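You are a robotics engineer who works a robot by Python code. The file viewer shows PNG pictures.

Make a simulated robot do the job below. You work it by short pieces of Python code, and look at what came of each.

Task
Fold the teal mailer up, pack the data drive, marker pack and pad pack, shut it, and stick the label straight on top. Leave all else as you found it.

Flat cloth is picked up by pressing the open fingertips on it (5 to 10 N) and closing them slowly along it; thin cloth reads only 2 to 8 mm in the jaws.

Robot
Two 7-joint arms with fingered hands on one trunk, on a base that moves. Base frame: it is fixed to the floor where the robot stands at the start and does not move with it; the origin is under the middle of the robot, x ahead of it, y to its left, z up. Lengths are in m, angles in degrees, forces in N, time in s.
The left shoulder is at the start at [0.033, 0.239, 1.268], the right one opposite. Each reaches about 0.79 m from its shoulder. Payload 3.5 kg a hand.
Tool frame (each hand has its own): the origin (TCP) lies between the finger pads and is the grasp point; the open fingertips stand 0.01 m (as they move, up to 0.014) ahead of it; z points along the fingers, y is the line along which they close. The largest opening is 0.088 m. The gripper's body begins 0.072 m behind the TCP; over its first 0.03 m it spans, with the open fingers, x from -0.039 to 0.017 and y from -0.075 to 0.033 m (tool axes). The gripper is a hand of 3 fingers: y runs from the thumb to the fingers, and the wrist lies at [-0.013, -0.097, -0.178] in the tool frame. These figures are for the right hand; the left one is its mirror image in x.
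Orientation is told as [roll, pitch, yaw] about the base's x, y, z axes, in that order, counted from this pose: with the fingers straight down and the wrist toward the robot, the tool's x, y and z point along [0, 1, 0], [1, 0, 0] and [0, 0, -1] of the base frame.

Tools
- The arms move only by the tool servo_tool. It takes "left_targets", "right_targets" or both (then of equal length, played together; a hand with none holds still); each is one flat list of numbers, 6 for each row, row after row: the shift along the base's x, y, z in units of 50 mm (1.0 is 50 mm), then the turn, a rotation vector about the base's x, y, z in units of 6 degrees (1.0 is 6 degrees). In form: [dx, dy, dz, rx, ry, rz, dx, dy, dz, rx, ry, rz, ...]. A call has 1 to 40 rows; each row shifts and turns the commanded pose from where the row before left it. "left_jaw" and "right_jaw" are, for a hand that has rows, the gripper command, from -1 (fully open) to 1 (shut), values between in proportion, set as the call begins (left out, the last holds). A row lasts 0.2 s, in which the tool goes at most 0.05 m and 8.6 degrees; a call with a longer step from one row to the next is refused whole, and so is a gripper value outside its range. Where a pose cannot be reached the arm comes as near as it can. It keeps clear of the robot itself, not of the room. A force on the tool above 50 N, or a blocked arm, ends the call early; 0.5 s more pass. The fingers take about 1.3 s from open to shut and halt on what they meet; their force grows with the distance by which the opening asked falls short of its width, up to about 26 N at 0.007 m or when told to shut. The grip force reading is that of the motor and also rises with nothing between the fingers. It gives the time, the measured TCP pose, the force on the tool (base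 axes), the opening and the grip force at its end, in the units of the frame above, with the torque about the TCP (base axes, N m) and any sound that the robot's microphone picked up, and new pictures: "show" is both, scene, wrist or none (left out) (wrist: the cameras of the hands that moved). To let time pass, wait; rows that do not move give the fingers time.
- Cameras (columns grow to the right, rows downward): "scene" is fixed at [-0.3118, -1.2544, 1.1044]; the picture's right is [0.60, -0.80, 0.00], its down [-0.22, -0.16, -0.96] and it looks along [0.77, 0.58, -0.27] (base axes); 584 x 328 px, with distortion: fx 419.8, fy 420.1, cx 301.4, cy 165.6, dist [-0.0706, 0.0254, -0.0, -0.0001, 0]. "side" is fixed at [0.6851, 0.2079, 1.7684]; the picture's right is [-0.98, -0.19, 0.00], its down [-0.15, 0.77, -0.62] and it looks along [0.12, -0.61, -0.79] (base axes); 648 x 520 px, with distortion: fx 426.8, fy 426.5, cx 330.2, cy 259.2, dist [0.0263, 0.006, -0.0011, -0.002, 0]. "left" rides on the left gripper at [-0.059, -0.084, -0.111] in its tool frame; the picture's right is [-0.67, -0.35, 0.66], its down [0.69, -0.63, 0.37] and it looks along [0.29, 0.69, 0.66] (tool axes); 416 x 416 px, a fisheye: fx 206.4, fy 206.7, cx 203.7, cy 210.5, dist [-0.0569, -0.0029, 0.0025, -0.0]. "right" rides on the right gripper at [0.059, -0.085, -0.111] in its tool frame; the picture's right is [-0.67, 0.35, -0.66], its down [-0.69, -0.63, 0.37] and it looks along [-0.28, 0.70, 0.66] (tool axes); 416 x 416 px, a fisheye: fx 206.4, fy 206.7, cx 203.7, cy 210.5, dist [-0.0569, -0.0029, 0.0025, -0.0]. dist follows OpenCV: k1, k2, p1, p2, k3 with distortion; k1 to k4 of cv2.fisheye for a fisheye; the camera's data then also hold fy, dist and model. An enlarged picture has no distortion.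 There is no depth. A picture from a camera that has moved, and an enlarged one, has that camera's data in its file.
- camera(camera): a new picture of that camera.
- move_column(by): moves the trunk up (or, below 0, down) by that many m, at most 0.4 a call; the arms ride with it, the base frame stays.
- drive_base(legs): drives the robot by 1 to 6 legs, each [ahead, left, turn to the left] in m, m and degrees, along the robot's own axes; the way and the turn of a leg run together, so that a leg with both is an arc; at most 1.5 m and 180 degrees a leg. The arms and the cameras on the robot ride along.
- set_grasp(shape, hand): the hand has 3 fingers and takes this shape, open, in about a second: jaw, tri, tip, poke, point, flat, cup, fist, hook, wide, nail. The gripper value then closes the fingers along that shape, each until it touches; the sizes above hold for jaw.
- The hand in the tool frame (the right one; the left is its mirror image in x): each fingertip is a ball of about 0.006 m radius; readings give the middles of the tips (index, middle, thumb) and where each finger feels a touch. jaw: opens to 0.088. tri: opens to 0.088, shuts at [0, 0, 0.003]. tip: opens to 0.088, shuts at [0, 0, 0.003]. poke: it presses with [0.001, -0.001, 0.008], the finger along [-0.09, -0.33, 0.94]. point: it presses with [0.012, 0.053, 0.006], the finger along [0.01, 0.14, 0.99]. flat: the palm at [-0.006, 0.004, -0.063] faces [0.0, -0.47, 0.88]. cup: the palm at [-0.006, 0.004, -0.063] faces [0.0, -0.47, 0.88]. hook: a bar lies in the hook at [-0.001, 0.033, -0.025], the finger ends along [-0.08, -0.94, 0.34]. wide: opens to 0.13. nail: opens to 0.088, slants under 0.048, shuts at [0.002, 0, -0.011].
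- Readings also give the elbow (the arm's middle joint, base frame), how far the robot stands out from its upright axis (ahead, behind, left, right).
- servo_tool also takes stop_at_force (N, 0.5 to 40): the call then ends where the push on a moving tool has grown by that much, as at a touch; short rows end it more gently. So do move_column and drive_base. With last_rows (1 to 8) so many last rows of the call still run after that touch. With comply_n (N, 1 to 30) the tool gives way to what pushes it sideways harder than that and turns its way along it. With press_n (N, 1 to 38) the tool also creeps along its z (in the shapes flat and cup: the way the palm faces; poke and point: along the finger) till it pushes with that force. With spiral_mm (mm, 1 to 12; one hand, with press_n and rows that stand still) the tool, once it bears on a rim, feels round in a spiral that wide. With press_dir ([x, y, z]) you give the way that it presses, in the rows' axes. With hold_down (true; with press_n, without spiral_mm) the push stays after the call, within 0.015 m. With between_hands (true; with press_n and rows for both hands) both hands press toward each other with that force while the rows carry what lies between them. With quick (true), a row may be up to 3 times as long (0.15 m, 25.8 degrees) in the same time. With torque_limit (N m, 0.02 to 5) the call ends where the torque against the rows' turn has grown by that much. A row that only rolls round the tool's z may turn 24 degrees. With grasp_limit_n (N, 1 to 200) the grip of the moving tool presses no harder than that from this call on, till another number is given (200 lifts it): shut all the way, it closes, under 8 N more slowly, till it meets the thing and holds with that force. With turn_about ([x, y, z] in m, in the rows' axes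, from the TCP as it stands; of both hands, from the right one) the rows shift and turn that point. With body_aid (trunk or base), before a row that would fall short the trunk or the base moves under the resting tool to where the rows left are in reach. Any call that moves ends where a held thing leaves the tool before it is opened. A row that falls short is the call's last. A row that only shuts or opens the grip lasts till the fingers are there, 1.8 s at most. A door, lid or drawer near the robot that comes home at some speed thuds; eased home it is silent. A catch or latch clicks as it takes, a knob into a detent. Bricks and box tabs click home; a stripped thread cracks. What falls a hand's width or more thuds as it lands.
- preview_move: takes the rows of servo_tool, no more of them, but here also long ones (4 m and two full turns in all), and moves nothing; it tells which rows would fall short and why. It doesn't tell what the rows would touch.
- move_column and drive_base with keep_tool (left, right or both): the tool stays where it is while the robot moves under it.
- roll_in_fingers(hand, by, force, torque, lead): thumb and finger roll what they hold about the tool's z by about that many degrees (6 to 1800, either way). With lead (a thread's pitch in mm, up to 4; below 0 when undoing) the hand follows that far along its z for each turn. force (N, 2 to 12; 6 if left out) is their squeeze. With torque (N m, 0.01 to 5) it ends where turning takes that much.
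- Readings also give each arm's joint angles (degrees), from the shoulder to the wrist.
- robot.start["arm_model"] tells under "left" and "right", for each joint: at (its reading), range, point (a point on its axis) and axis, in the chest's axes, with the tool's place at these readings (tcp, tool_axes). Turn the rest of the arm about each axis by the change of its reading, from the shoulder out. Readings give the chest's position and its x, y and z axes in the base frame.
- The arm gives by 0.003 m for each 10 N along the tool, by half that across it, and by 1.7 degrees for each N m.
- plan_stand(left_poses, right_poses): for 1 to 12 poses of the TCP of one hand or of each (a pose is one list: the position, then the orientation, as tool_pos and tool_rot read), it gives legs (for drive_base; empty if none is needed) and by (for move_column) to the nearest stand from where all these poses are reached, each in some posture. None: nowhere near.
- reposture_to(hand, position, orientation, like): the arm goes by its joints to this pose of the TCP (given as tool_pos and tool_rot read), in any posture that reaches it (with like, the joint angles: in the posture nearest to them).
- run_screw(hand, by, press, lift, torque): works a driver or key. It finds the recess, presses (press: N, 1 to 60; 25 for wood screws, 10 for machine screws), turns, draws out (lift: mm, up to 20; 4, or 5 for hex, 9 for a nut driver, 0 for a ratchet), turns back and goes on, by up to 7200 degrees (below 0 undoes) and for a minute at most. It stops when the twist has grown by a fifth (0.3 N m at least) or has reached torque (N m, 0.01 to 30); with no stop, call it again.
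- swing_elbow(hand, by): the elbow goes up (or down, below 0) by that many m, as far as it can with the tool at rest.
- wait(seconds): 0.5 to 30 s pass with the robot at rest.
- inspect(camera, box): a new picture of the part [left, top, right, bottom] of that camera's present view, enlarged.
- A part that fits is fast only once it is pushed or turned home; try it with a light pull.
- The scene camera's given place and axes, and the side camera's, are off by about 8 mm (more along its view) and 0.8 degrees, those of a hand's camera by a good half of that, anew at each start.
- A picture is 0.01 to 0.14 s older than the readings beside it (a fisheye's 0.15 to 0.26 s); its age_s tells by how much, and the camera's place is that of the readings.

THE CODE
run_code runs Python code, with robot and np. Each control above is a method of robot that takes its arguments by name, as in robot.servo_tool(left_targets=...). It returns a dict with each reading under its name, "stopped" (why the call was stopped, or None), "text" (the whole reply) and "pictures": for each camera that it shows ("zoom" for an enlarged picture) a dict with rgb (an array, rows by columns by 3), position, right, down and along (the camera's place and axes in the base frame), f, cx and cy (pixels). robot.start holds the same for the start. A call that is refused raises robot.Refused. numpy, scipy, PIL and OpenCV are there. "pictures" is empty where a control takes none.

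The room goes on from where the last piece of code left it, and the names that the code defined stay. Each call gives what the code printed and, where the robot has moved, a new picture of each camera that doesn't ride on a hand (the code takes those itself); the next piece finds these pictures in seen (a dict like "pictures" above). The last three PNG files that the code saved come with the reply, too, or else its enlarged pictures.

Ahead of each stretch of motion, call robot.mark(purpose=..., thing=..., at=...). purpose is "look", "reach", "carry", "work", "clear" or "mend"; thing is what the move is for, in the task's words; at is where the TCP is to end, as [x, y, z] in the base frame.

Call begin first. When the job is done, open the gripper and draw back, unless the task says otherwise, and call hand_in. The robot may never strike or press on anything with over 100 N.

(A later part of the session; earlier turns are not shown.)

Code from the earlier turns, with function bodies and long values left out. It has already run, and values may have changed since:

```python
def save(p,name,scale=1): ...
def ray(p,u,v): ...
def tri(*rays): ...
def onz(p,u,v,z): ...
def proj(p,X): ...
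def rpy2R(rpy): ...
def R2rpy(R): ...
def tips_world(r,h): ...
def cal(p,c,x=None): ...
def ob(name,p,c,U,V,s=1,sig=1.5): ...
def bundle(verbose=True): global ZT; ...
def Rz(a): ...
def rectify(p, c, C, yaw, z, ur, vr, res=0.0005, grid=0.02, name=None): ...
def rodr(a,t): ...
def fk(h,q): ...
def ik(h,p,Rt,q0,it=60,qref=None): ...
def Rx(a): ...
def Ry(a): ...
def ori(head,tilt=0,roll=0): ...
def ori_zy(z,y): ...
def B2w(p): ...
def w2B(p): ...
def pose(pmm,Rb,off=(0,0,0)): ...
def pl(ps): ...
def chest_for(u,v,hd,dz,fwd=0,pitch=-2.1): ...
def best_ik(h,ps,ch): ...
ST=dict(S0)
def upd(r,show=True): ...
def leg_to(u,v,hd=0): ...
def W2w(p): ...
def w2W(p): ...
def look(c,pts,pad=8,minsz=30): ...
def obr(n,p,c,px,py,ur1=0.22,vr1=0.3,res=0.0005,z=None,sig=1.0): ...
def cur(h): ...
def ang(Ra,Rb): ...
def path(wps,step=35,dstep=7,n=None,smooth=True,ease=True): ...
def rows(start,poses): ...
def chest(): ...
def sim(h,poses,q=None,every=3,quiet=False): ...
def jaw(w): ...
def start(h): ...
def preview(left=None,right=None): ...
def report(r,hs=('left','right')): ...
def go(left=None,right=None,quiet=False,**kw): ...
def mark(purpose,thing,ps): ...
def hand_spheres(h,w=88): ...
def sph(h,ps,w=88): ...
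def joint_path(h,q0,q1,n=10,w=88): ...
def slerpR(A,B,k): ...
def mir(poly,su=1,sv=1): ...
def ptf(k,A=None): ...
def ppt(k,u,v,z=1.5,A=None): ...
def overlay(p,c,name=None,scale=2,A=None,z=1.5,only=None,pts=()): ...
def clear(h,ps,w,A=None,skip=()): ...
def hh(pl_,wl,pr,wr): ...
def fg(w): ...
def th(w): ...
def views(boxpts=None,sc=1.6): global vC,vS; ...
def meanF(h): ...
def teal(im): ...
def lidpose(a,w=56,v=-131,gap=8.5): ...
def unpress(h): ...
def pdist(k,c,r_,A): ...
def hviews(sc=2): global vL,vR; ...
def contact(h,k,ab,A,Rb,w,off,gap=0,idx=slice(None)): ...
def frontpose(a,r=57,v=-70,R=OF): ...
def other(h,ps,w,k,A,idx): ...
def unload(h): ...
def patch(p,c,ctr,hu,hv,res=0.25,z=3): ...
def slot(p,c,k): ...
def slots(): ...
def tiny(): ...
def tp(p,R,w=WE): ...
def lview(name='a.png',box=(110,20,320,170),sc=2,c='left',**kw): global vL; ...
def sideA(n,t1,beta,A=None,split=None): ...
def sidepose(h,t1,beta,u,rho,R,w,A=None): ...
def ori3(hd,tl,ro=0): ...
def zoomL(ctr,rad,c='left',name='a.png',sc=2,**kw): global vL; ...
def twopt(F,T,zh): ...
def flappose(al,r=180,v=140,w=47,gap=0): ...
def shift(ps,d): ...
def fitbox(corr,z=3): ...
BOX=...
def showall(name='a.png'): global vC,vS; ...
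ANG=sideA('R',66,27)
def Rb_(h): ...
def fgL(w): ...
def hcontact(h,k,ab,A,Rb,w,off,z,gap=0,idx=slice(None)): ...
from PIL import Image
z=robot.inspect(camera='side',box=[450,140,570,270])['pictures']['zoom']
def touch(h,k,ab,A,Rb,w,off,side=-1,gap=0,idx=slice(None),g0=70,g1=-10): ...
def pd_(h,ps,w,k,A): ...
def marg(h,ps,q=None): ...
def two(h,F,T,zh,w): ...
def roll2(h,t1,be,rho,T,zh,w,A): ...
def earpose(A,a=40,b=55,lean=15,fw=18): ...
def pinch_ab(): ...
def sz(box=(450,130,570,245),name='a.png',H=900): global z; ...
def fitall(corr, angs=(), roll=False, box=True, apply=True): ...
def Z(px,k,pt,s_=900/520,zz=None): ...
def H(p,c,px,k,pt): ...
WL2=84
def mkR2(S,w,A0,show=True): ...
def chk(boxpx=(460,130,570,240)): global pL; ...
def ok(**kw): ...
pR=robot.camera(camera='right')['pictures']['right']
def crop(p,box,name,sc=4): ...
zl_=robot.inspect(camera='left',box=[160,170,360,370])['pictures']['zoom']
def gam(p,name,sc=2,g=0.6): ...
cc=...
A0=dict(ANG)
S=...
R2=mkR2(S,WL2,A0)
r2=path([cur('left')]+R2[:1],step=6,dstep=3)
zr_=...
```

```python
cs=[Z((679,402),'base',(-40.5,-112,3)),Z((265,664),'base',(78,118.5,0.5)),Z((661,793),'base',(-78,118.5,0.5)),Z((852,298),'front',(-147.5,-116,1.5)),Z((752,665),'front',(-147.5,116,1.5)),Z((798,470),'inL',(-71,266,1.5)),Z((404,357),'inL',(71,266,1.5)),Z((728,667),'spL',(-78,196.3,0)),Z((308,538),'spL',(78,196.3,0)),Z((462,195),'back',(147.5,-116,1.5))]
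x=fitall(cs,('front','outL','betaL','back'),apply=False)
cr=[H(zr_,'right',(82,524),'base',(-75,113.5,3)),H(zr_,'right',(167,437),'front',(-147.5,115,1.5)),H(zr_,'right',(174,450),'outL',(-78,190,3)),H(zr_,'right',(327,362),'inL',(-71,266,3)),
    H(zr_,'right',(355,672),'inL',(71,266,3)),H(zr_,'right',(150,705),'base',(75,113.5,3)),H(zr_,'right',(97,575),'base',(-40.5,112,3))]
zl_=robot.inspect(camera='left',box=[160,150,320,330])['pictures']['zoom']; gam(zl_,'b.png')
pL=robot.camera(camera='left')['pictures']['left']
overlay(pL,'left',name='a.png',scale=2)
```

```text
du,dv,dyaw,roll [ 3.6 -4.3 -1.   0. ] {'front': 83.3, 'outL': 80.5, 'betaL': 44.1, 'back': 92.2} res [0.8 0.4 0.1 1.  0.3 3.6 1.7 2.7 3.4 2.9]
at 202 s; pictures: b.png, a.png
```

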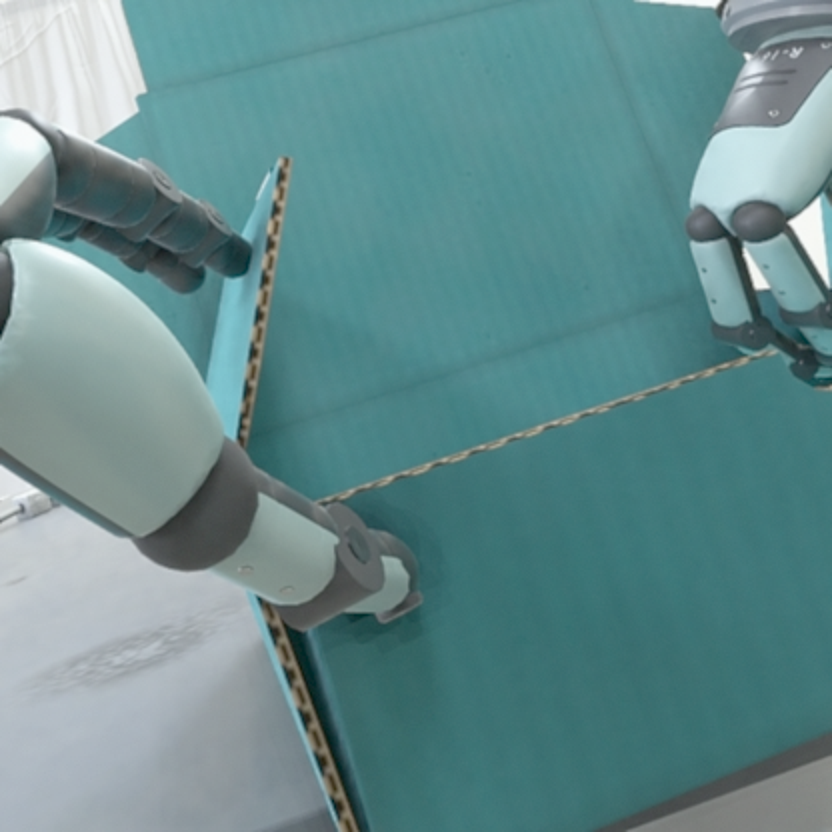

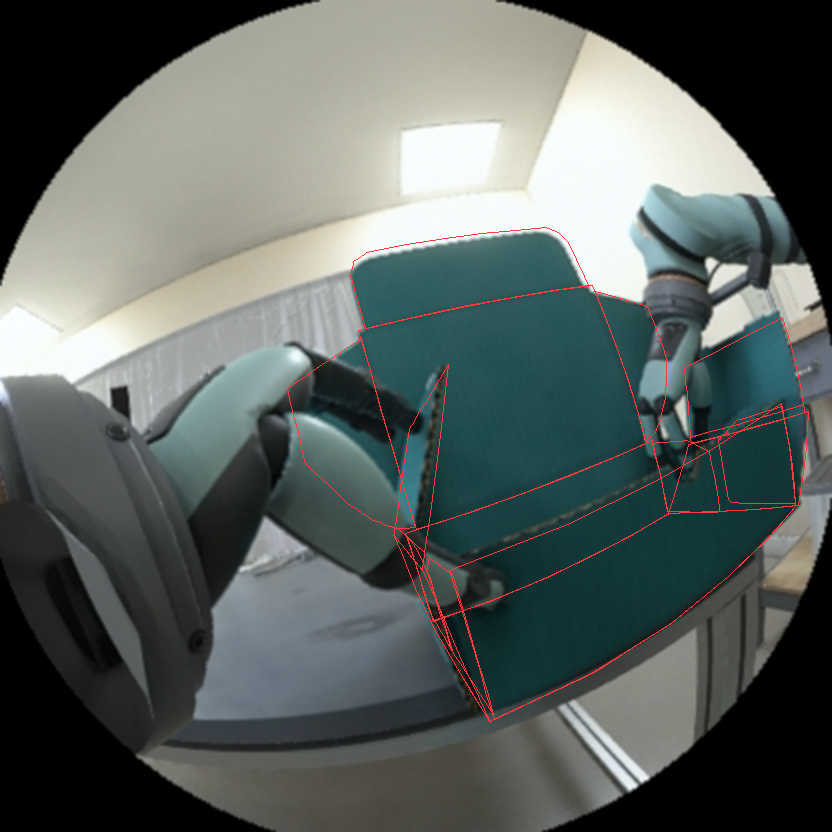

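```python
BOX['o']=B2w(np.array([3.6,0,0.])); BOX['yaw']-=1.0
ANG.update(front=83.3,back=91)
A0=dict(ANG); A0.update(back=90,bearR=91,bearL=89,fearL=89)
WE_=77
S=[(90,50,56,(-88,104,54),(0.35,-0.5,-0.8),86),(91,72,56,(-87,105,45),(0.25,-0.4,-0.88),86),(90,95,55,(-86.5,107,37),(0.15,-0.3,-0.95),86),(89,115,54,(-86.5,108,33),(0.1,-0.2,-0.95),86)]
R2=mkR2(S,WE_,A0)
r2=path([cur('left')]+R2[:2],step=7,dstep=3.5); print(len(r2))
if ok(left=r2):
    mark('work','teal mailer (hold it down by the rear right ear)',cur('right'))
    r=upd(robot.servo_tool(right_targets=[0]*12,press_n=18,press_dir=[0,0,-1],hold_down=True),False); print(ST['stopped'],ST['right_force'],w2B(cur('right')[0]))
    mark('work','teal mailer (roll left inner wall over the ears)',r2[-1])
    r=go(left=r2+[r2[-1]]*2); print(r['stopped'])
    ANG.update(sideA('L',91,72,ANG)); ANG.update(front=86,fearL=90,fearR=86,bearL=90)
    zr_=robot.inspect(camera='right',box=[190,35,330,175])['pictures']['zoom']
    gam(zr_,'b.png')
    sz(box=(460,130,570,240)); overlay(z,'side',name='a.png',scale=900/520)
```

```text
90 50 [-64.  91.  90.] tips [[-40.0, 71.0, 123.0], [-31.0, 81.0, 120.0]] 12 thumb-front 0.0 {'fearL': (6, 1), 'outL': (9, 1), 'spL': (17, 2)}
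91 72 [-61.  83.  75.] tips [[-38.0, 54.0, 101.0], [-28.0, 64.0, 99.0]] 12 thumb-front -0.4 {'fearL': (4, 1), 'outL': (7, 1), 'spL': (16, 4)}
90 95 [-57.  82.  60.] tips [[-30.0, 51.0, 79.0], [-20.0, 61.0, 77.0]] 23 thumb-front -0.5 {'fearL': (3, 2), 'outL': (6, 2), 'spL': (14, 8)}
89 115 [-53.  83.  50.] tips [[-21.0, 54.0, 62.0], [-13.0, 64.0, 61.0]] 23 thumb-front -0.3 {'fearL': (3, 2), 'outL': (5, 2), 'spL': (11, 9)}
14
None [-0.2, -1.9, 16.0] [  21.5764 -112.6321   39.7   ]
t 208.6 stopped None
left B [-61.2  84.9  75.9] z [ 0.37 -0.51 -0.78] y [ 0.59 -0.52  0.62] F_B [-1.2  1.8  2.6] w 0.0728 grip 0.1 q [ 18.  68. -54. 138. 135.  30. -97.]
    tips [[-40.5, 59.0, 96.4], [-24.5, 64.6, 102.9], [-87.8, 104.4, 47.7]]
right B [  21.4 -111.4   39.2] z [ 0.25 -0.19 -0.95] y [ 0.04  0.98 -0.19] F_B [ 2.9 -1.1 18.2] w 0.0001 grip 26.2 q [ 48.  40. -46. 110.  83. -86.  -9.]
    tips [[18.1, -109.9, 35.3], [29.2, -109.1, 38.4], [20.5, -118.2, 38.2]]
   | left_mean force: [-0.86, 1.81, 3.3]
   | left_touch: [[-0.0049, 0.0362, 0.0084], -, [0.0008, -0.0411, 0.0029]]
   | right_mean force: [1.73, -1.92, 17.98]
   | right_touch: [[0.0042, 0.0001, 0.0036], [-0.0058, -0.0006, 0.0037], [-0.0007, -0.0044, 0.0025]]
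   | left joints allow a turn about the tool's z of: [260.0, -40.0]
None
at 209 s; pictures: scene, side, b.png, a.png
```

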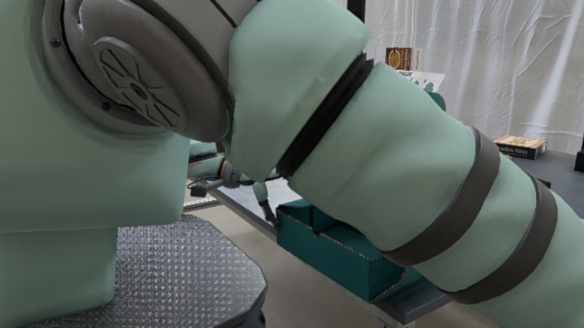

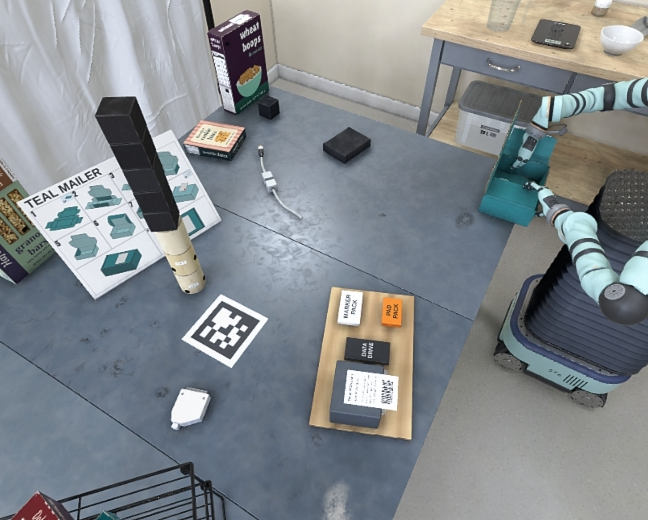

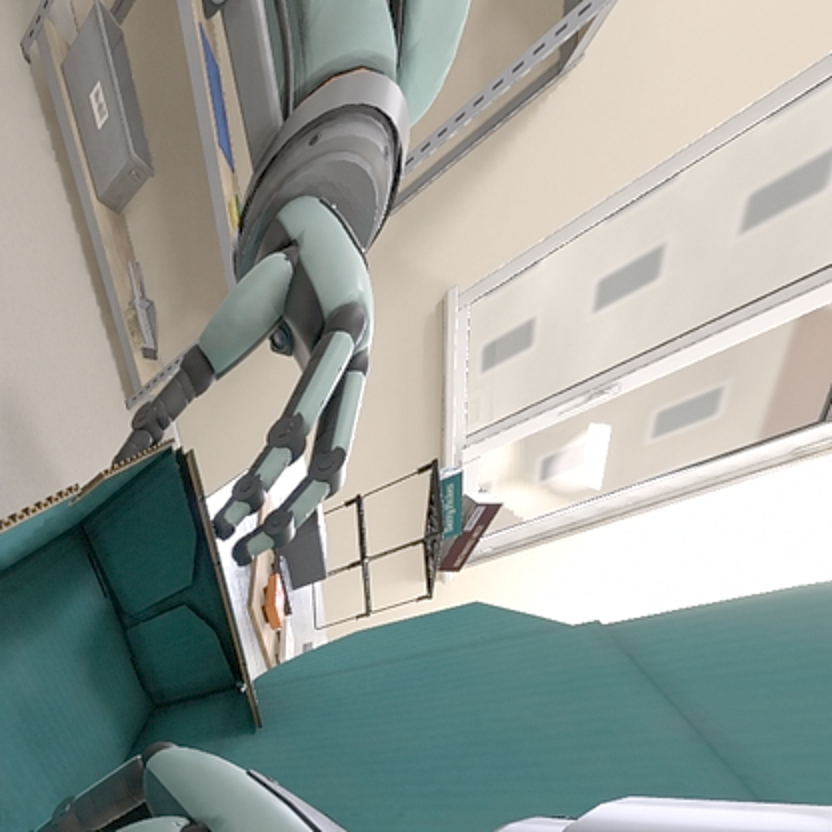

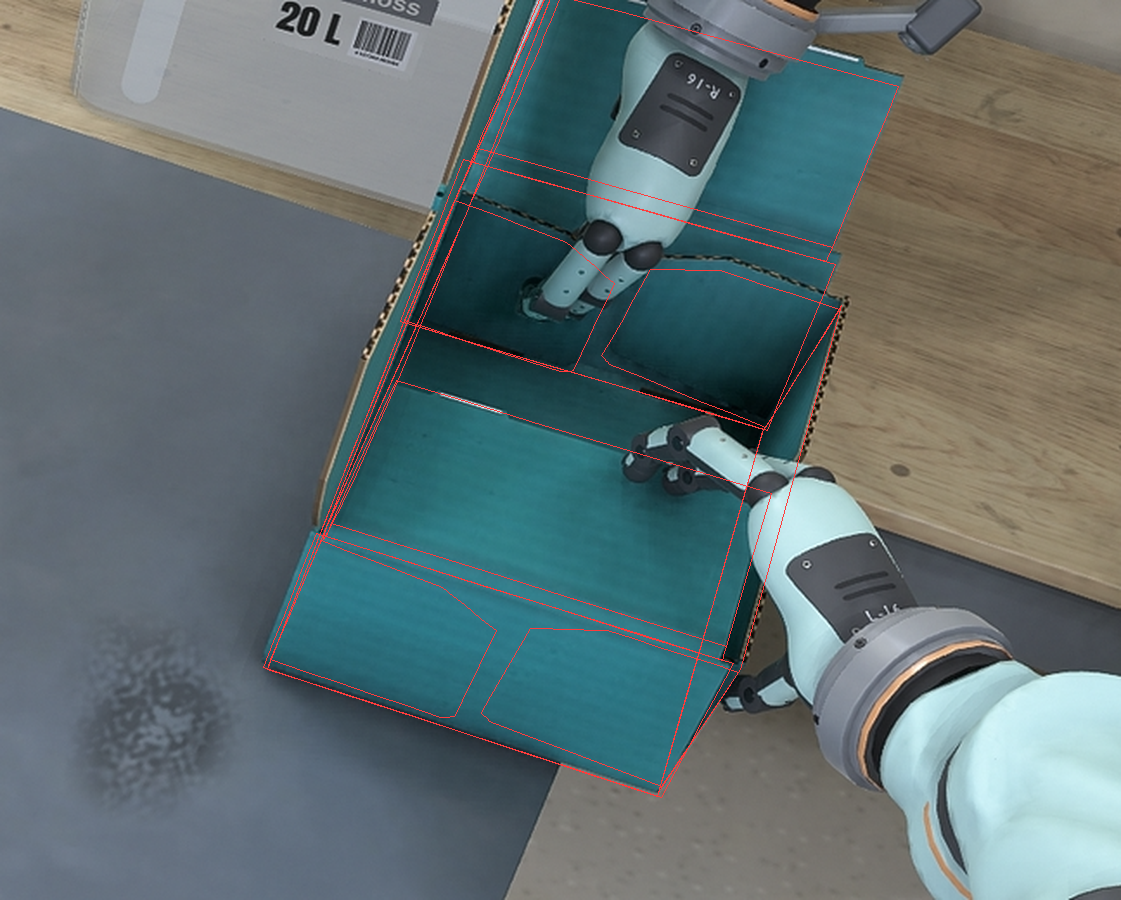

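```python
WE_=75
S=[(90,97,56,(-86.5,107,39),(0.15,-0.3,-0.95),86),(89,117,55,(-86.5,108,35),(0.1,-0.2,-0.95),86)]
R2=mkR2(S,WE_,A0)
r2=path([cur('left')]+R2,step=7,dstep=3.5); print(len(r2))
if ok(left=r2):
    mark('work','teal mailer (roll left inner wall over the ears)',r2[-1])
    r=go(left=r2+[r2[-1]]*2); print(r['stopped'])
    ANG.update(sideA('L',89,117,ANG)); ANG.update(front=86,fearL=90,fearR=86,bearL=90,back=89)
    zr_=robot.inspect(camera='right',box=[190,35,330,175])['pictures']['zoom']
    gam(zr_,'b.png')
    sz(box=(460,130,570,240)); overlay(z,'side',name='a.png',scale=900/520)
```

```text
90 97 [-58.  81.  60.] tips [[-31.0, 50.0, 77.0], [-21.0, 60.0, 75.0]] 23 thumb-front -0.6 {'fearL': (3, 2), 'outL': (5, 2), 'spL': (13, 8)}
89 117 [-53.  83.  50.] tips [[-23.0, 53.0, 60.0], [-14.0, 64.0, 59.0]] 23 thumb-front -0.4 {'fearL': (2, 2), 'outL': (5, 3), 'spL': (10, 8)}
9
t 214.0 stopped None
left B [-53.8  81.5  49.5] z [ 0.16 -0.25 -0.95] y [ 0.76 -0.59  0.28] F_B [-1.  -0.6  1.7] w 0.0733 grip 0.0 q [  48.   69.  -76.  140.  164.   56. -117.]
    tips [[-22.0, 49.9, 59.3], [-10.1, 59.1, 60.3], [-87.7, 104.6, 36.1]]
right B [  21.4 -111.7   39.2] z [ 0.25 -0.19 -0.95] y [ 0.04  0.98 -0.19] F_B [ 1.9 -0.5 17.7] w 0.0001 grip 25.9 q [ 48.  40. -46. 110.  83. -86.  -9.]
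    tips [[18.1, -110.2, 35.3], [29.2, -109.5, 38.4], [20.5, -118.5, 38.2]]
   | left_mean force: [-2.24, -0.33, 2.08]
   | left_touch: [-, [0.0119, 0.0503, 0.0086], [0.0018, -0.0387, 0.0011]]
   | right_mean force: [1.47, -1.39, 18.25]
   | right_touch: [[0.0056, 0.0004, 0.004], [-0.0054, -0.0005, 0.0047], [-0.0001, -0.0042, 0.0021]]
   | left joints allow a turn about the tool's z of: [340.0, -120.0]
None
at 215 s; pictures: scene, side, b.png, a.png
```

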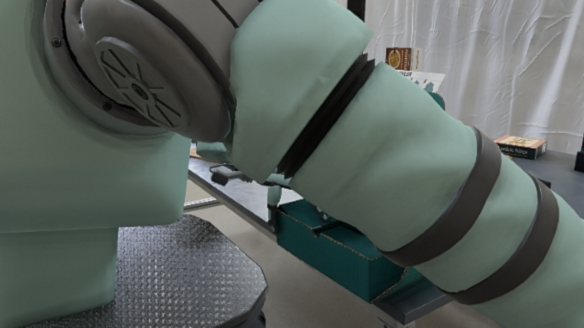

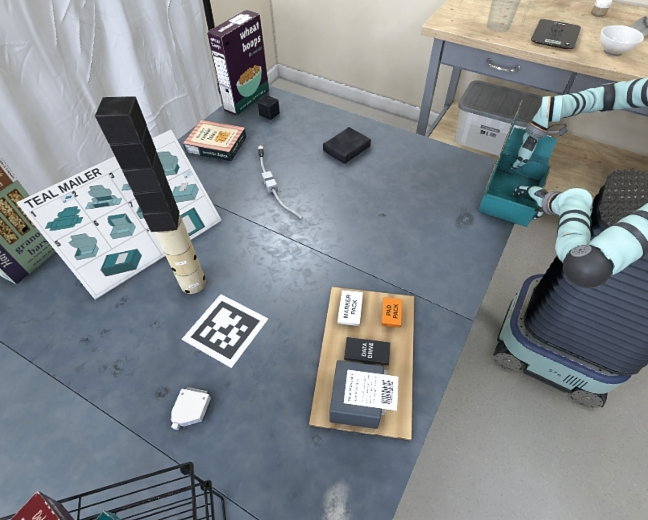

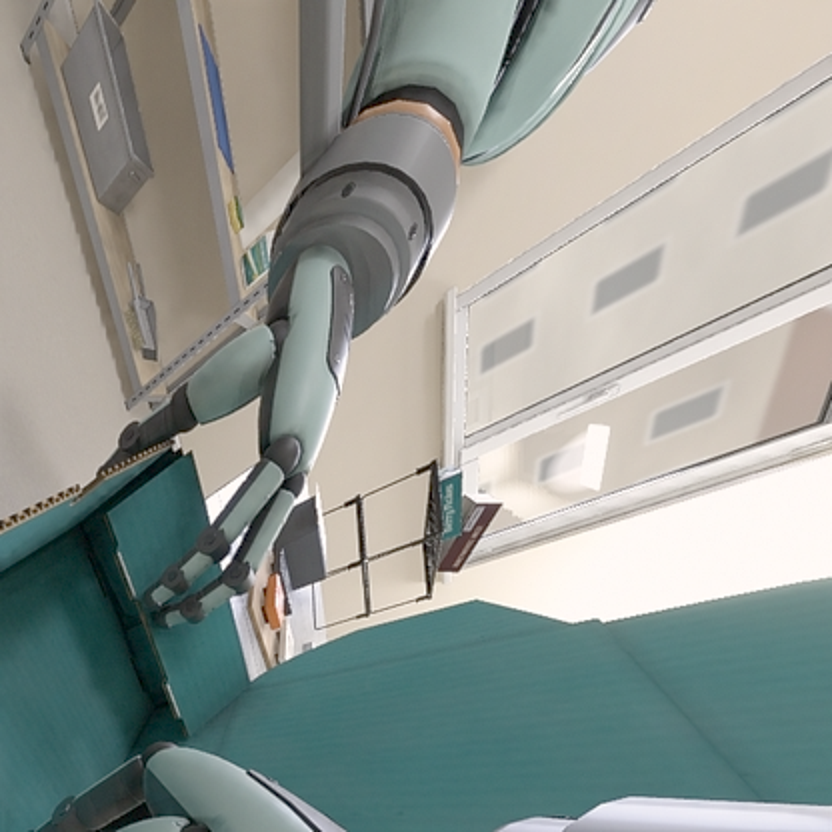

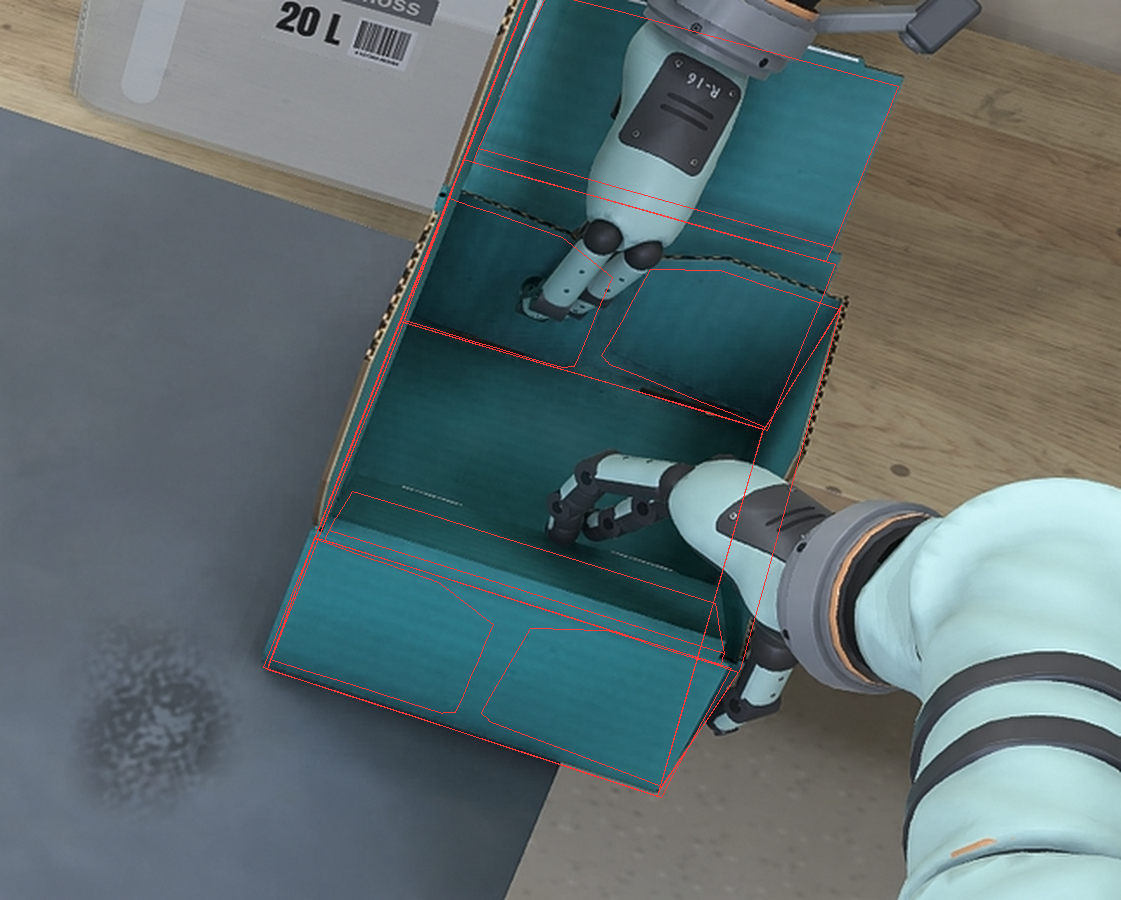

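```python
ANG.update(sideA('L',91,114,ANG))
print(ANG['spL'],ANG['inL'], pd_('left',cur('left'),76,'inL',ANG)[[12,23]])
S=[(90,119,55,(-87,119,36),(0.08,-0.18,-0.97),85),(90,122,54,(-81,129,37),(0.05,-0.15,-0.98),84),(90,126,53,(-68,128.5,38),(0.03,-0.12,-0.99),84)]
R3=mkR2(S,75,A0)
S4=[(90,137,50,(-48,127.5,38),(0.0,-0.08,-0.99),84)]
R4=mkR2(S4,44,A0)
P5=pose((-42,116,34),ori(-90,3))
A5=sideA('L',90,178,A0); print(clear('left',P5,9,A5),pd_('left',P5,9,'spL',A5).min())
r3=path([cur('left')]+R3,step=7,dstep=3.5); r4=path([R3[-1]]+R4,n=4); r5=path([R4[-1],P5],n=4)
print(len(r3),ok(left=r3+r4+r5))
sim('left',r3+r4+r5,every=3)
```

```text
90 24 [ 4.3643 -1.3876]
90 119 [-58.  88.  49.] tips [[-32.0, 54.0, 57.0], [-22.0, 63.0, 56.0]] 23 thumb-front 0.2 {'fearL': (1, 0), 'outL': (3, 0), 'spL': (11, 8)}
90 122 [-56.  94.  48.] tips [[-35.0, 56.0, 54.0], [-23.0, 64.0, 54.0]] 23 thumb-front 7.0 {'outL': (4, 0), 'fearL': (6, 0), 'spL': (12, 8)}
90 126 [-41.  95.  47.] tips [[-17.0, 58.0, 52.0], [-6.0, 67.0, 51.0]] 23 thumb-front 10.8 {'outL': (3, 0), 'fearL': (5, 0), 'spL': (8, 8)}
90 137 [-45.  99.  43.] tips [[-48.0, 71.0, 43.0], [-34.0, 72.0, 43.0]] 23 thumb-front 26.8 {'outL': (2, 0), 'fearL': (4, 0), 'spL': (13, 6)}
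{'inL': (-3, 12), 'outL': (1, 0), 'fearL': (3, 12)} 6.47027694807052
10 True
left 2 e0.000 m5 [  74.   70. -104.  139.  158.   50.  -99.] elbowB [-126.  450.  340.]
left 5 e0.000 m8 [  92.   68. -123.  136.  153.   40.  -86.] elbowB [-101.  425.  392.]
left 8 e0.000 m10 [ 101.   64. -131.  134.  152.   40.  -76.] elbowB [-85. 399. 419.]
left 11 e0.000 m11 [ 107.   62. -136.  128.  142.   21.  -65.] elbowB [-80. 385. 439.]
left 14 e0.000 m21 [ 101.   65. -126.  122.  117.   -3.  -43.] elbowB [-89. 404. 421.]
left 17 e0.000 m24 [  84.   71. -105.  120.  108.  -22.  -34.] elbowB [-113.  439.  375.]
at 217 s; pictures: scene, side
```

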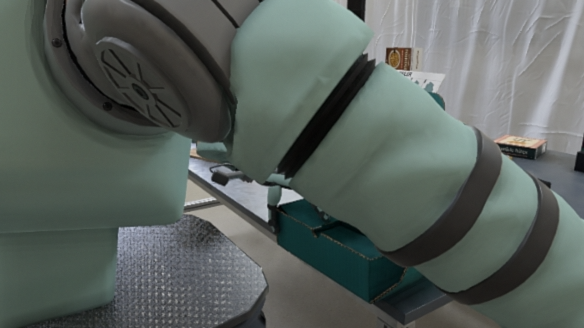

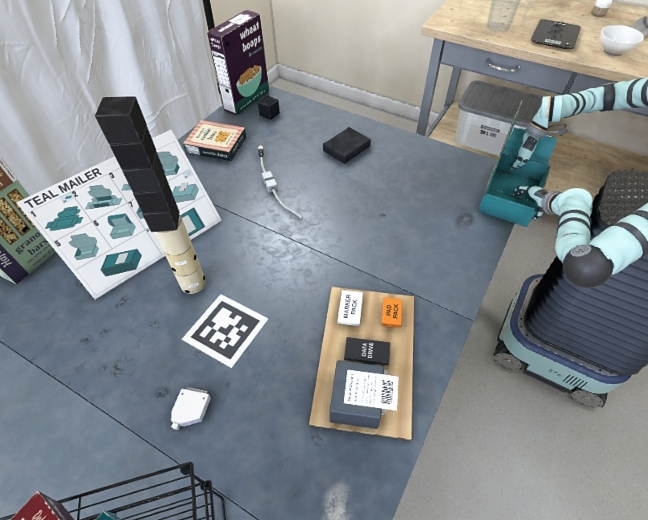

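```python
S=[(90,119,55,(-87,120,36),(0.08,-0.18,-0.97),85),(90,122,54,(-81,131,36),(0.05,-0.15,-0.98),84),(90,126,53,(-68,128.5,37),(0.03,-0.12,-0.99),84)]
R3=mkR2(S,75,A0,show=False)
r3=path([cur('left')]+R3,step=8,dstep=4)
if ok(left=r3):
    mark('work','teal mailer (fold left inner wall down)',r3[-1])
    r=go(left=r3+[r3[-1]]*2); print(r['stopped'])
    ANG.update(sideA('L',90,125,ANG))
    zr_=robot.inspect(camera='right',box=[190,35,330,175])['pictures']['zoom']
    gam(zr_,'b.png')
    sz(box=(460,130,570,240)); overlay(z,'side',name='a.png',scale=900/520)
```

```text
t 221.5 stopped None
left B [-38.   95.5  47.5] z [ 0.07 -0.17 -0.98] y [ 0.62 -0.77  0.17] F_B [-0.1 -0.   2.1] w 0.0808 grip 0.1 q [  91.   69. -119.  135.  164.   38.  -92.]
    tips [[-12.9, 56.7, 52.7], [-1.7, 64.8, 52.0], [-67.7, 132.2, 37.3]]
right B [  21.4 -111.6   39.1] z [ 0.25 -0.19 -0.95] y [ 0.04  0.98 -0.19] F_B [ 2.1 -1.5 17.1] w 0.0001 grip 25.6 q [ 48.  40. -46. 111.  83. -87.  -9.]
    tips [[18.1, -110.1, 35.2], [29.1, -109.4, 38.3], [20.5, -118.4, 38.1]]
   | left_mean force: [-0.83, -0.68, 1.11]
   | left_touch: [-, [0.0124, 0.0459, 0.0078], -]
   | right_mean force: [1.26, -1.58, 17.71]
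   | right_touch: [[0.0054, 0.0001, 0.0033], [-0.0061, -0.0008, 0.0034], [0.0001, -0.0041, 0.0018]]
   | left joints allow a turn about the tool's z of: [320.0, -130.0]
None
at 222 s; pictures: scene, side, b.png, a.png
```

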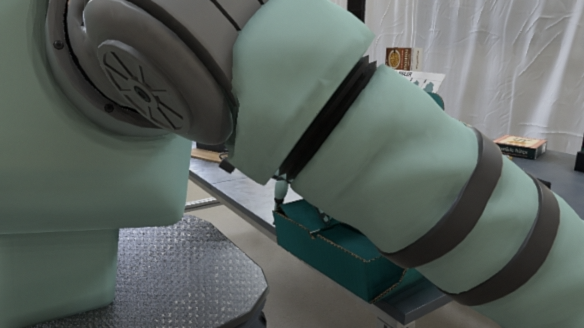

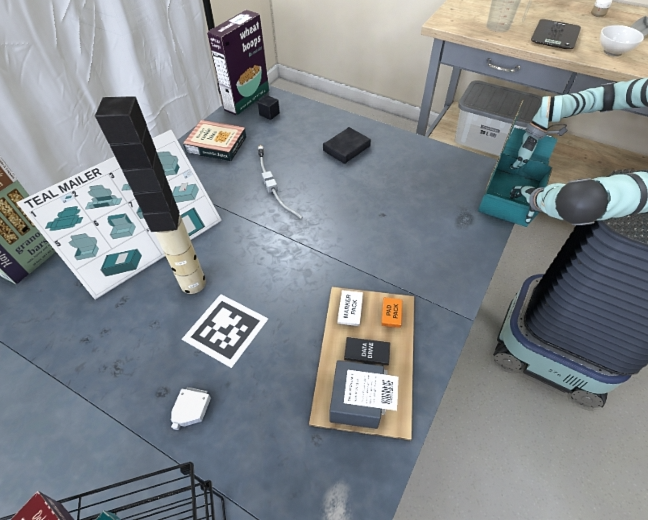

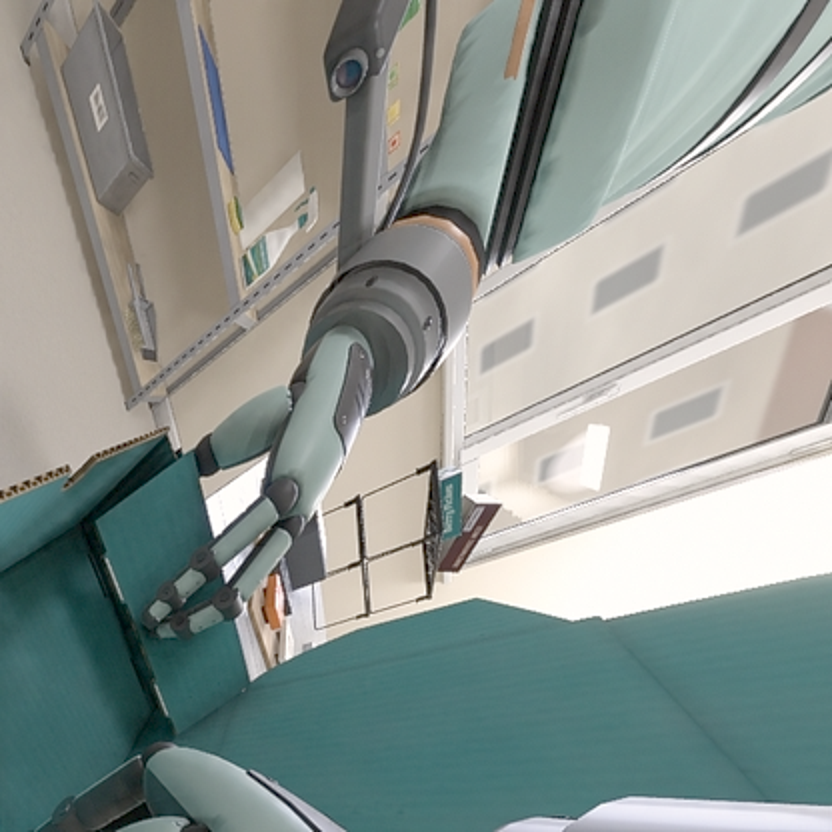

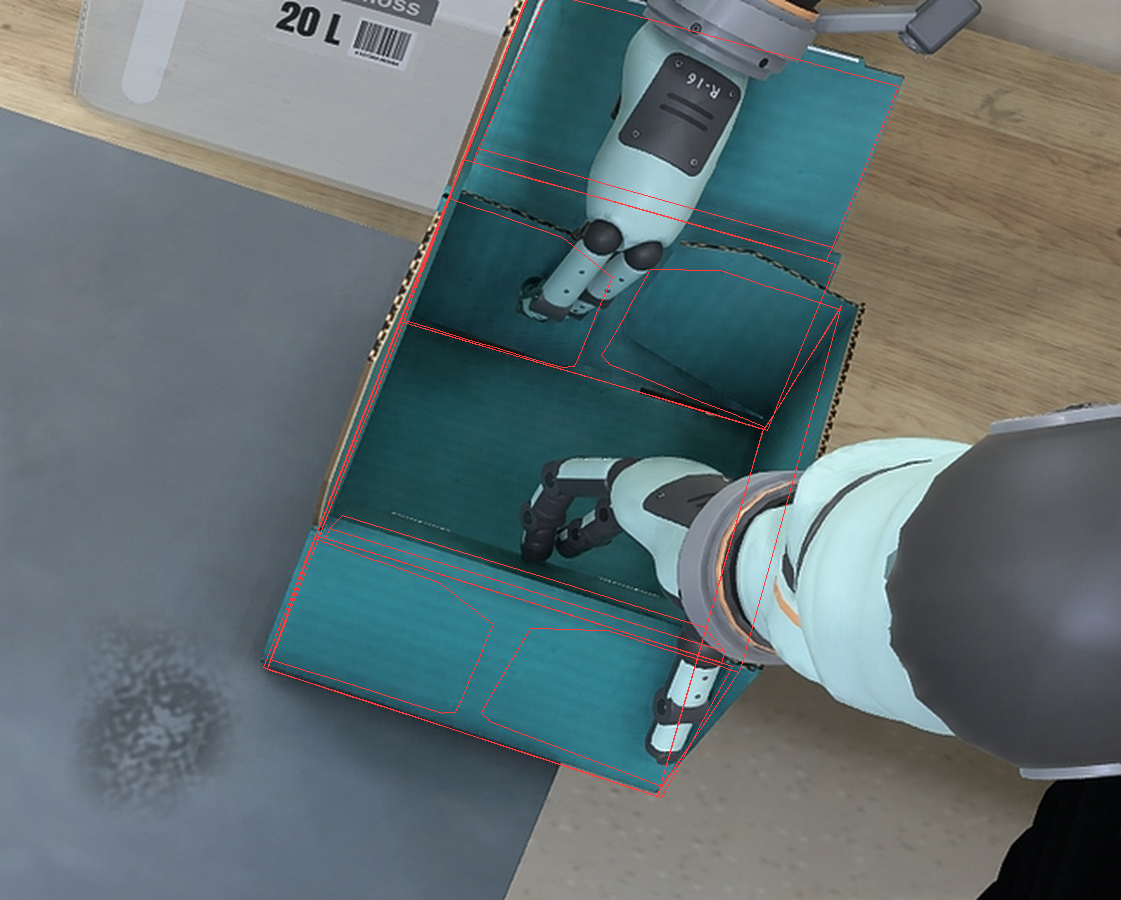

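```python
S4=[(90,137,50,(-42,128,38),(0.0,-0.08,-0.99),84)]
R4=mkR2(S4,46,A0)
R4=[pose((-30,100,42),ori(-78,5))]
c,_=sph('left',R4[0],44); print(np.round(c[[0,12,23]]))
r4=path([cur('left')]+R4,n=4)
if ok(left=r4):
    mark('work','teal mailer (fold left inner wall down)',r4[-1])
    r=go(left=r4+[r4[-1]]*2,left_jaw=jaw(44)); print(r['stopped'])
    ANG.update(sideA('L',90,137,ANG)); ANG['front']=79
    zr_=robot.inspect(camera='right',box=[190,35,330,175])['pictures']['zoom']
    gam(zr_,'b.png')
    sz(box=(460,130,570,240)); overlay(z,'side',name='a.png',scale=900/520)
```

```text
90 137 [-36.  99.  43.] tips [[-35.0, 70.0, 44.0], [-22.0, 72.0, 43.0]] 23 thumb-front 32.7 {'outL': (2, 0), 'fearL': (4, 0), 'spL': (13, 6)}
[[-36. 127.  38.]
 [-29.  71.  41.]
 [-15.  74.  41.]]
t 223.0 stopped stopped in row 6 (left hand): the held thing left the tool; the commanded pose is now the measured one
left B [-31.1  99.7  40.8] z [ 0.02 -0.09 -1.  ] y [ 0.23 -0.97  0.09] F_B [ 0.5 -1.2  0.5] w 0.0528 grip 5.1 q [ 103.   64. -129.  124.  161.    8.  -86.]
    tips [[-27.2, 64.9, 40.9], [-13.6, 65.2, 41.4], [-37.3, 125.9, 35.2]]
right B [  21.4 -111.6   39.1] z [ 0.25 -0.19 -0.95] y [ 0.04  0.98 -0.19] F_B [ 1.6 -0.5 18.1] w 0.0001 grip 25.7 q [ 48.  40. -46. 110.  83. -86.  -9.]
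    tips [[18.1, -110.1, 35.2], [29.1, -109.4, 38.3], [20.5, -118.4, 38.1]]
   | left_mean force: [0.06, -2.03, 0.7]
   | left_touch: [[-0.0045, 0.0305, 0.0071], [0.0107, 0.0341, 0.0067], [-0.0009, -0.0224, 0.0027]]
   | right_mean force: [1.6, -1.19, 17.93]
   | right_touch: [[0.0056, 0.0003, 0.0045], [-0.0053, -0.0012, 0.0041], [-0.0004, -0.0042, 0.0015]]
   | left joints allow a turn about the tool's z of: [280.0, -50.0]
   | stopped in row 6 (left hand): the held thing left the tool; the commanded pose is now the measured one
stopped in row 6 (left hand): the held thing left the tool; the commanded pose is now the measured one
at 223 s; pictures: scene, side, b.png, a.png
```

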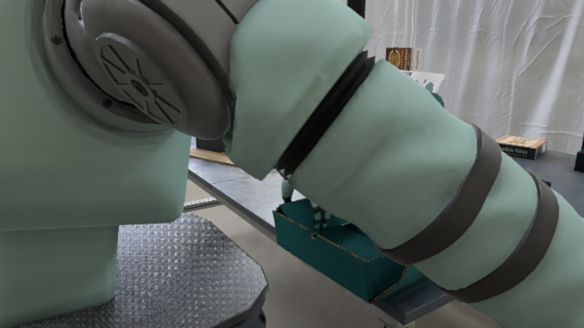

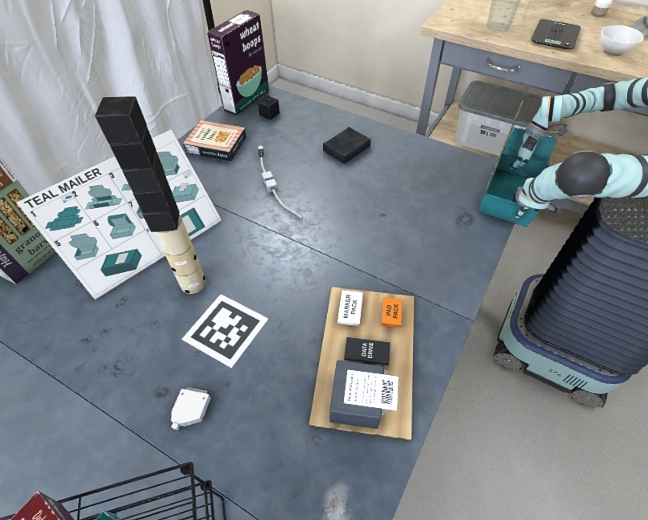

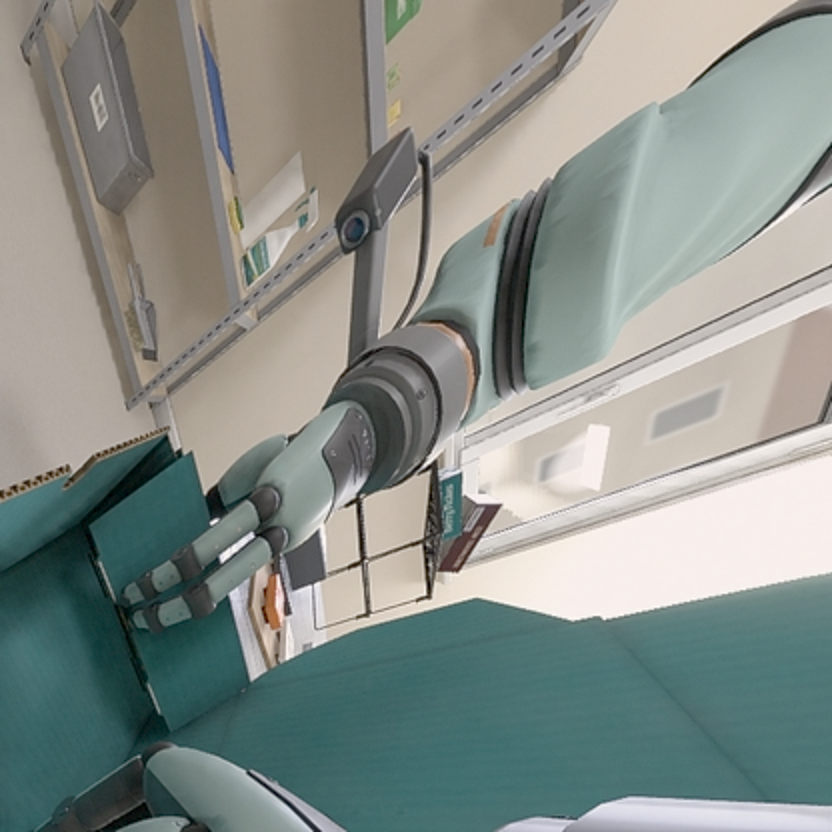

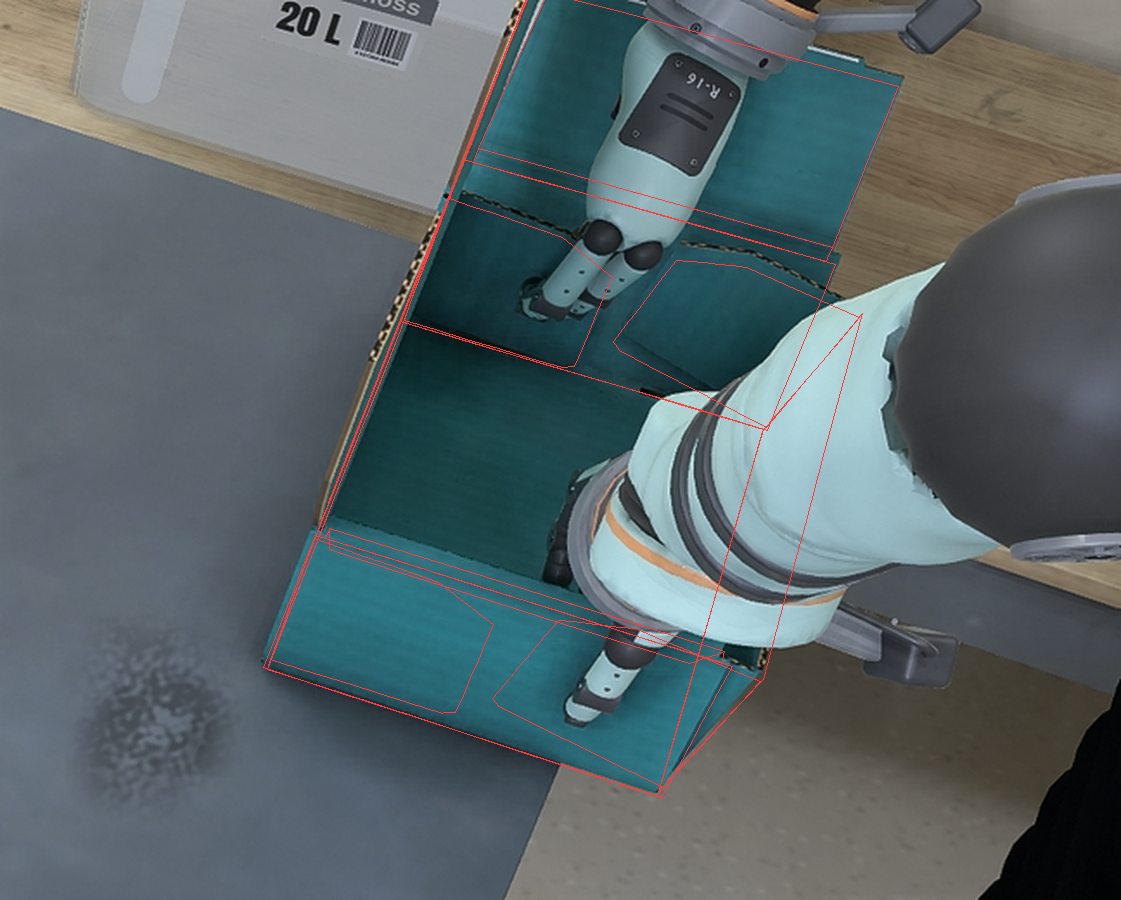

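```python
P5=pose((-28,116,35),ori(-88,3))
r5=path([cur('left'),P5],n=4)
if ok(left=r5):
    mark('work','teal mailer (press left inner wall against the ears)',P5)
    r=go(left=r5+[r5[-1]]*3,left_jaw=1); print(r['stopped'])
    print([l for l in ST['text'].split('\n') if 'sound' in l or 'heard' in l or 'click' in l])
    ANG.update(sideA('L',90,175,ANG))
    zr_=robot.inspect(camera='right',box=[190,45,320,175])['pictures']['zoom']
    gam(zr_,'b.png')
```

```text
t 224.6 stopped stopped in row 6 (left hand): the held thing left the tool; the commanded pose is now the measured one
left B [-28.7 109.9  39.1] z [ 0.01 -0.07 -1.  ] y [ 0.05 -1.    0.07] F_B [ 1.2 -5.8  1.5] w 0.0465 grip 5.1 q [ 103.   64. -128.  119.  160.   -6.  -85.]
    tips [[-31.1, 75.0, 38.3], [-18.3, 75.0, 38.4], [-30.4, 129.8, 35.9]]
right B [  20.3 -111.8   37.8] z [ 0.25 -0.19 -0.95] y [ 0.04  0.98 -0.19] F_B [ 0.6  1.3 18.5] w 0.0001 grip 25.7 q [ 48.  40. -46. 110.  83. -86.  -9.]
    tips [[17.0, -110.3, 33.9], [28.0, -109.6, 37.0], [20.4, -119.0, 36.8]]
   | left_mean force: [-0.75, -9.8, 6.1]
   | left_touch: [[-0.0049, 0.0307, 0.0063], [0.0084, 0.0318, 0.0061], -]
   | right_mean force: [1.53, 1.9, 18.13]
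   | right_touch: [[0.0046, -0.0004, 0.0037], [-0.0057, 0.0006, 0.0042], [0.0, -0.0038, 0.0021]]
   | left joints allow a turn about the tool's z of: [270.0, -60.0]
   | stopped in row 6 (left hand): the held thing left the tool; the commanded pose is now the measured one
stopped in row 6 (left hand): the held thing left the tool; the commanded pose is now the measured one
[]
at 225 s; pictures: scene, side, b.png
```

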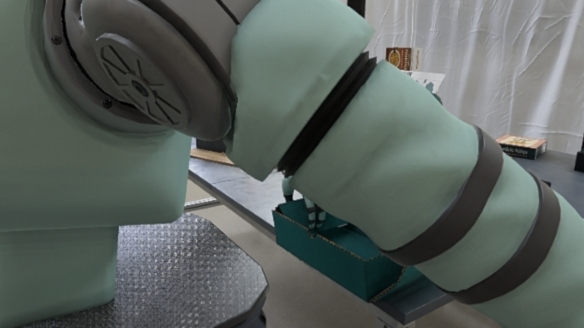

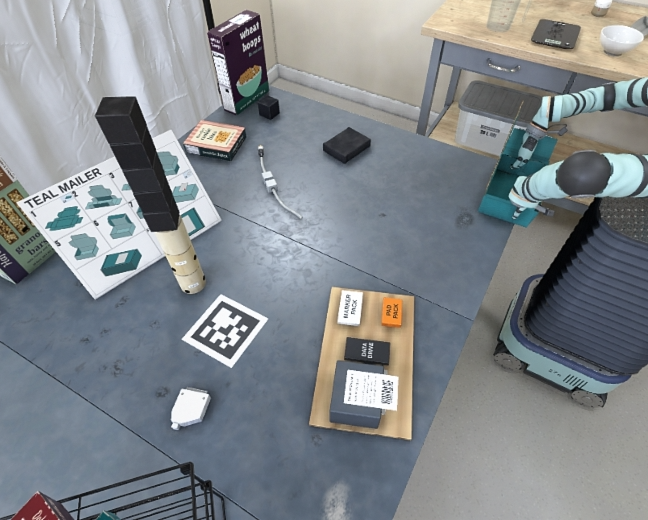

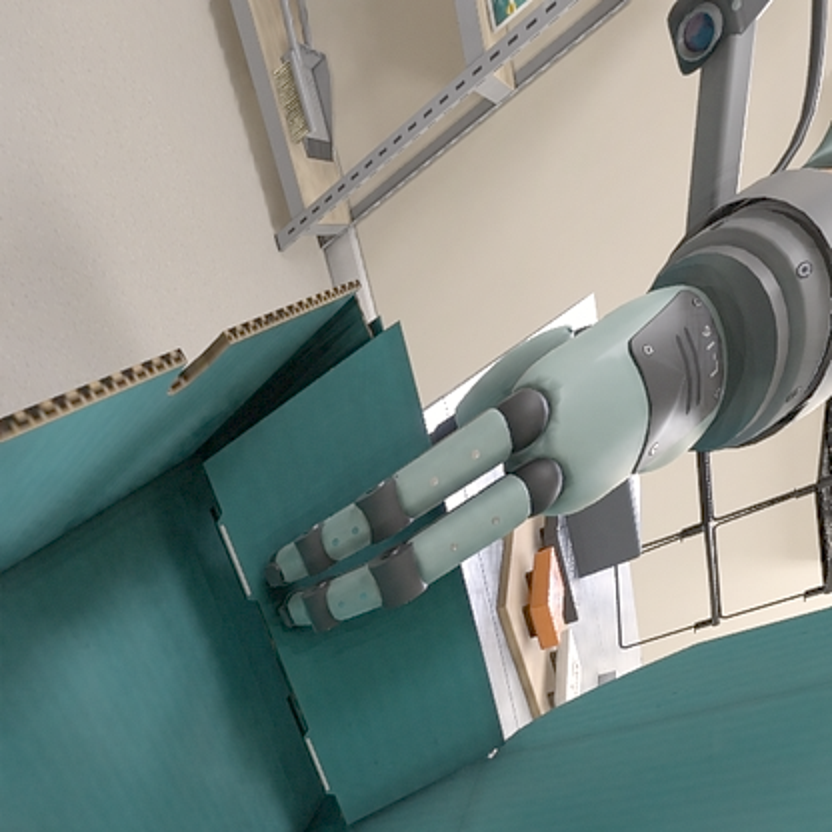

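```python
ANG.update(sideA('L',90,136,ANG)); ANG['front']=78
overlay(zr_,'right',name='a.png',scale=2)
zl_=robot.inspect(camera='left',box=[150,130,330,330])['pictures']['zoom']; gam(zl_,'b.png')
zc_=look('scene',[B2w(np.array(p,float)) for p in [(-95,120,0),(-95,120,90),(80,120,80),(0,40,0),(-95,40,0)]])
print(type(zc_), zc_.keys() if isinstance(zc_,dict) else None)
gam(zc_,'c.png')
```

```text
<class 'dict'> dict_keys(['position', 'right', 'down', 'along', 'f', 'cx', 'cy', 'age_s', 'rgb'])
at 227 s; pictures: a.png, b.png, c.png
```

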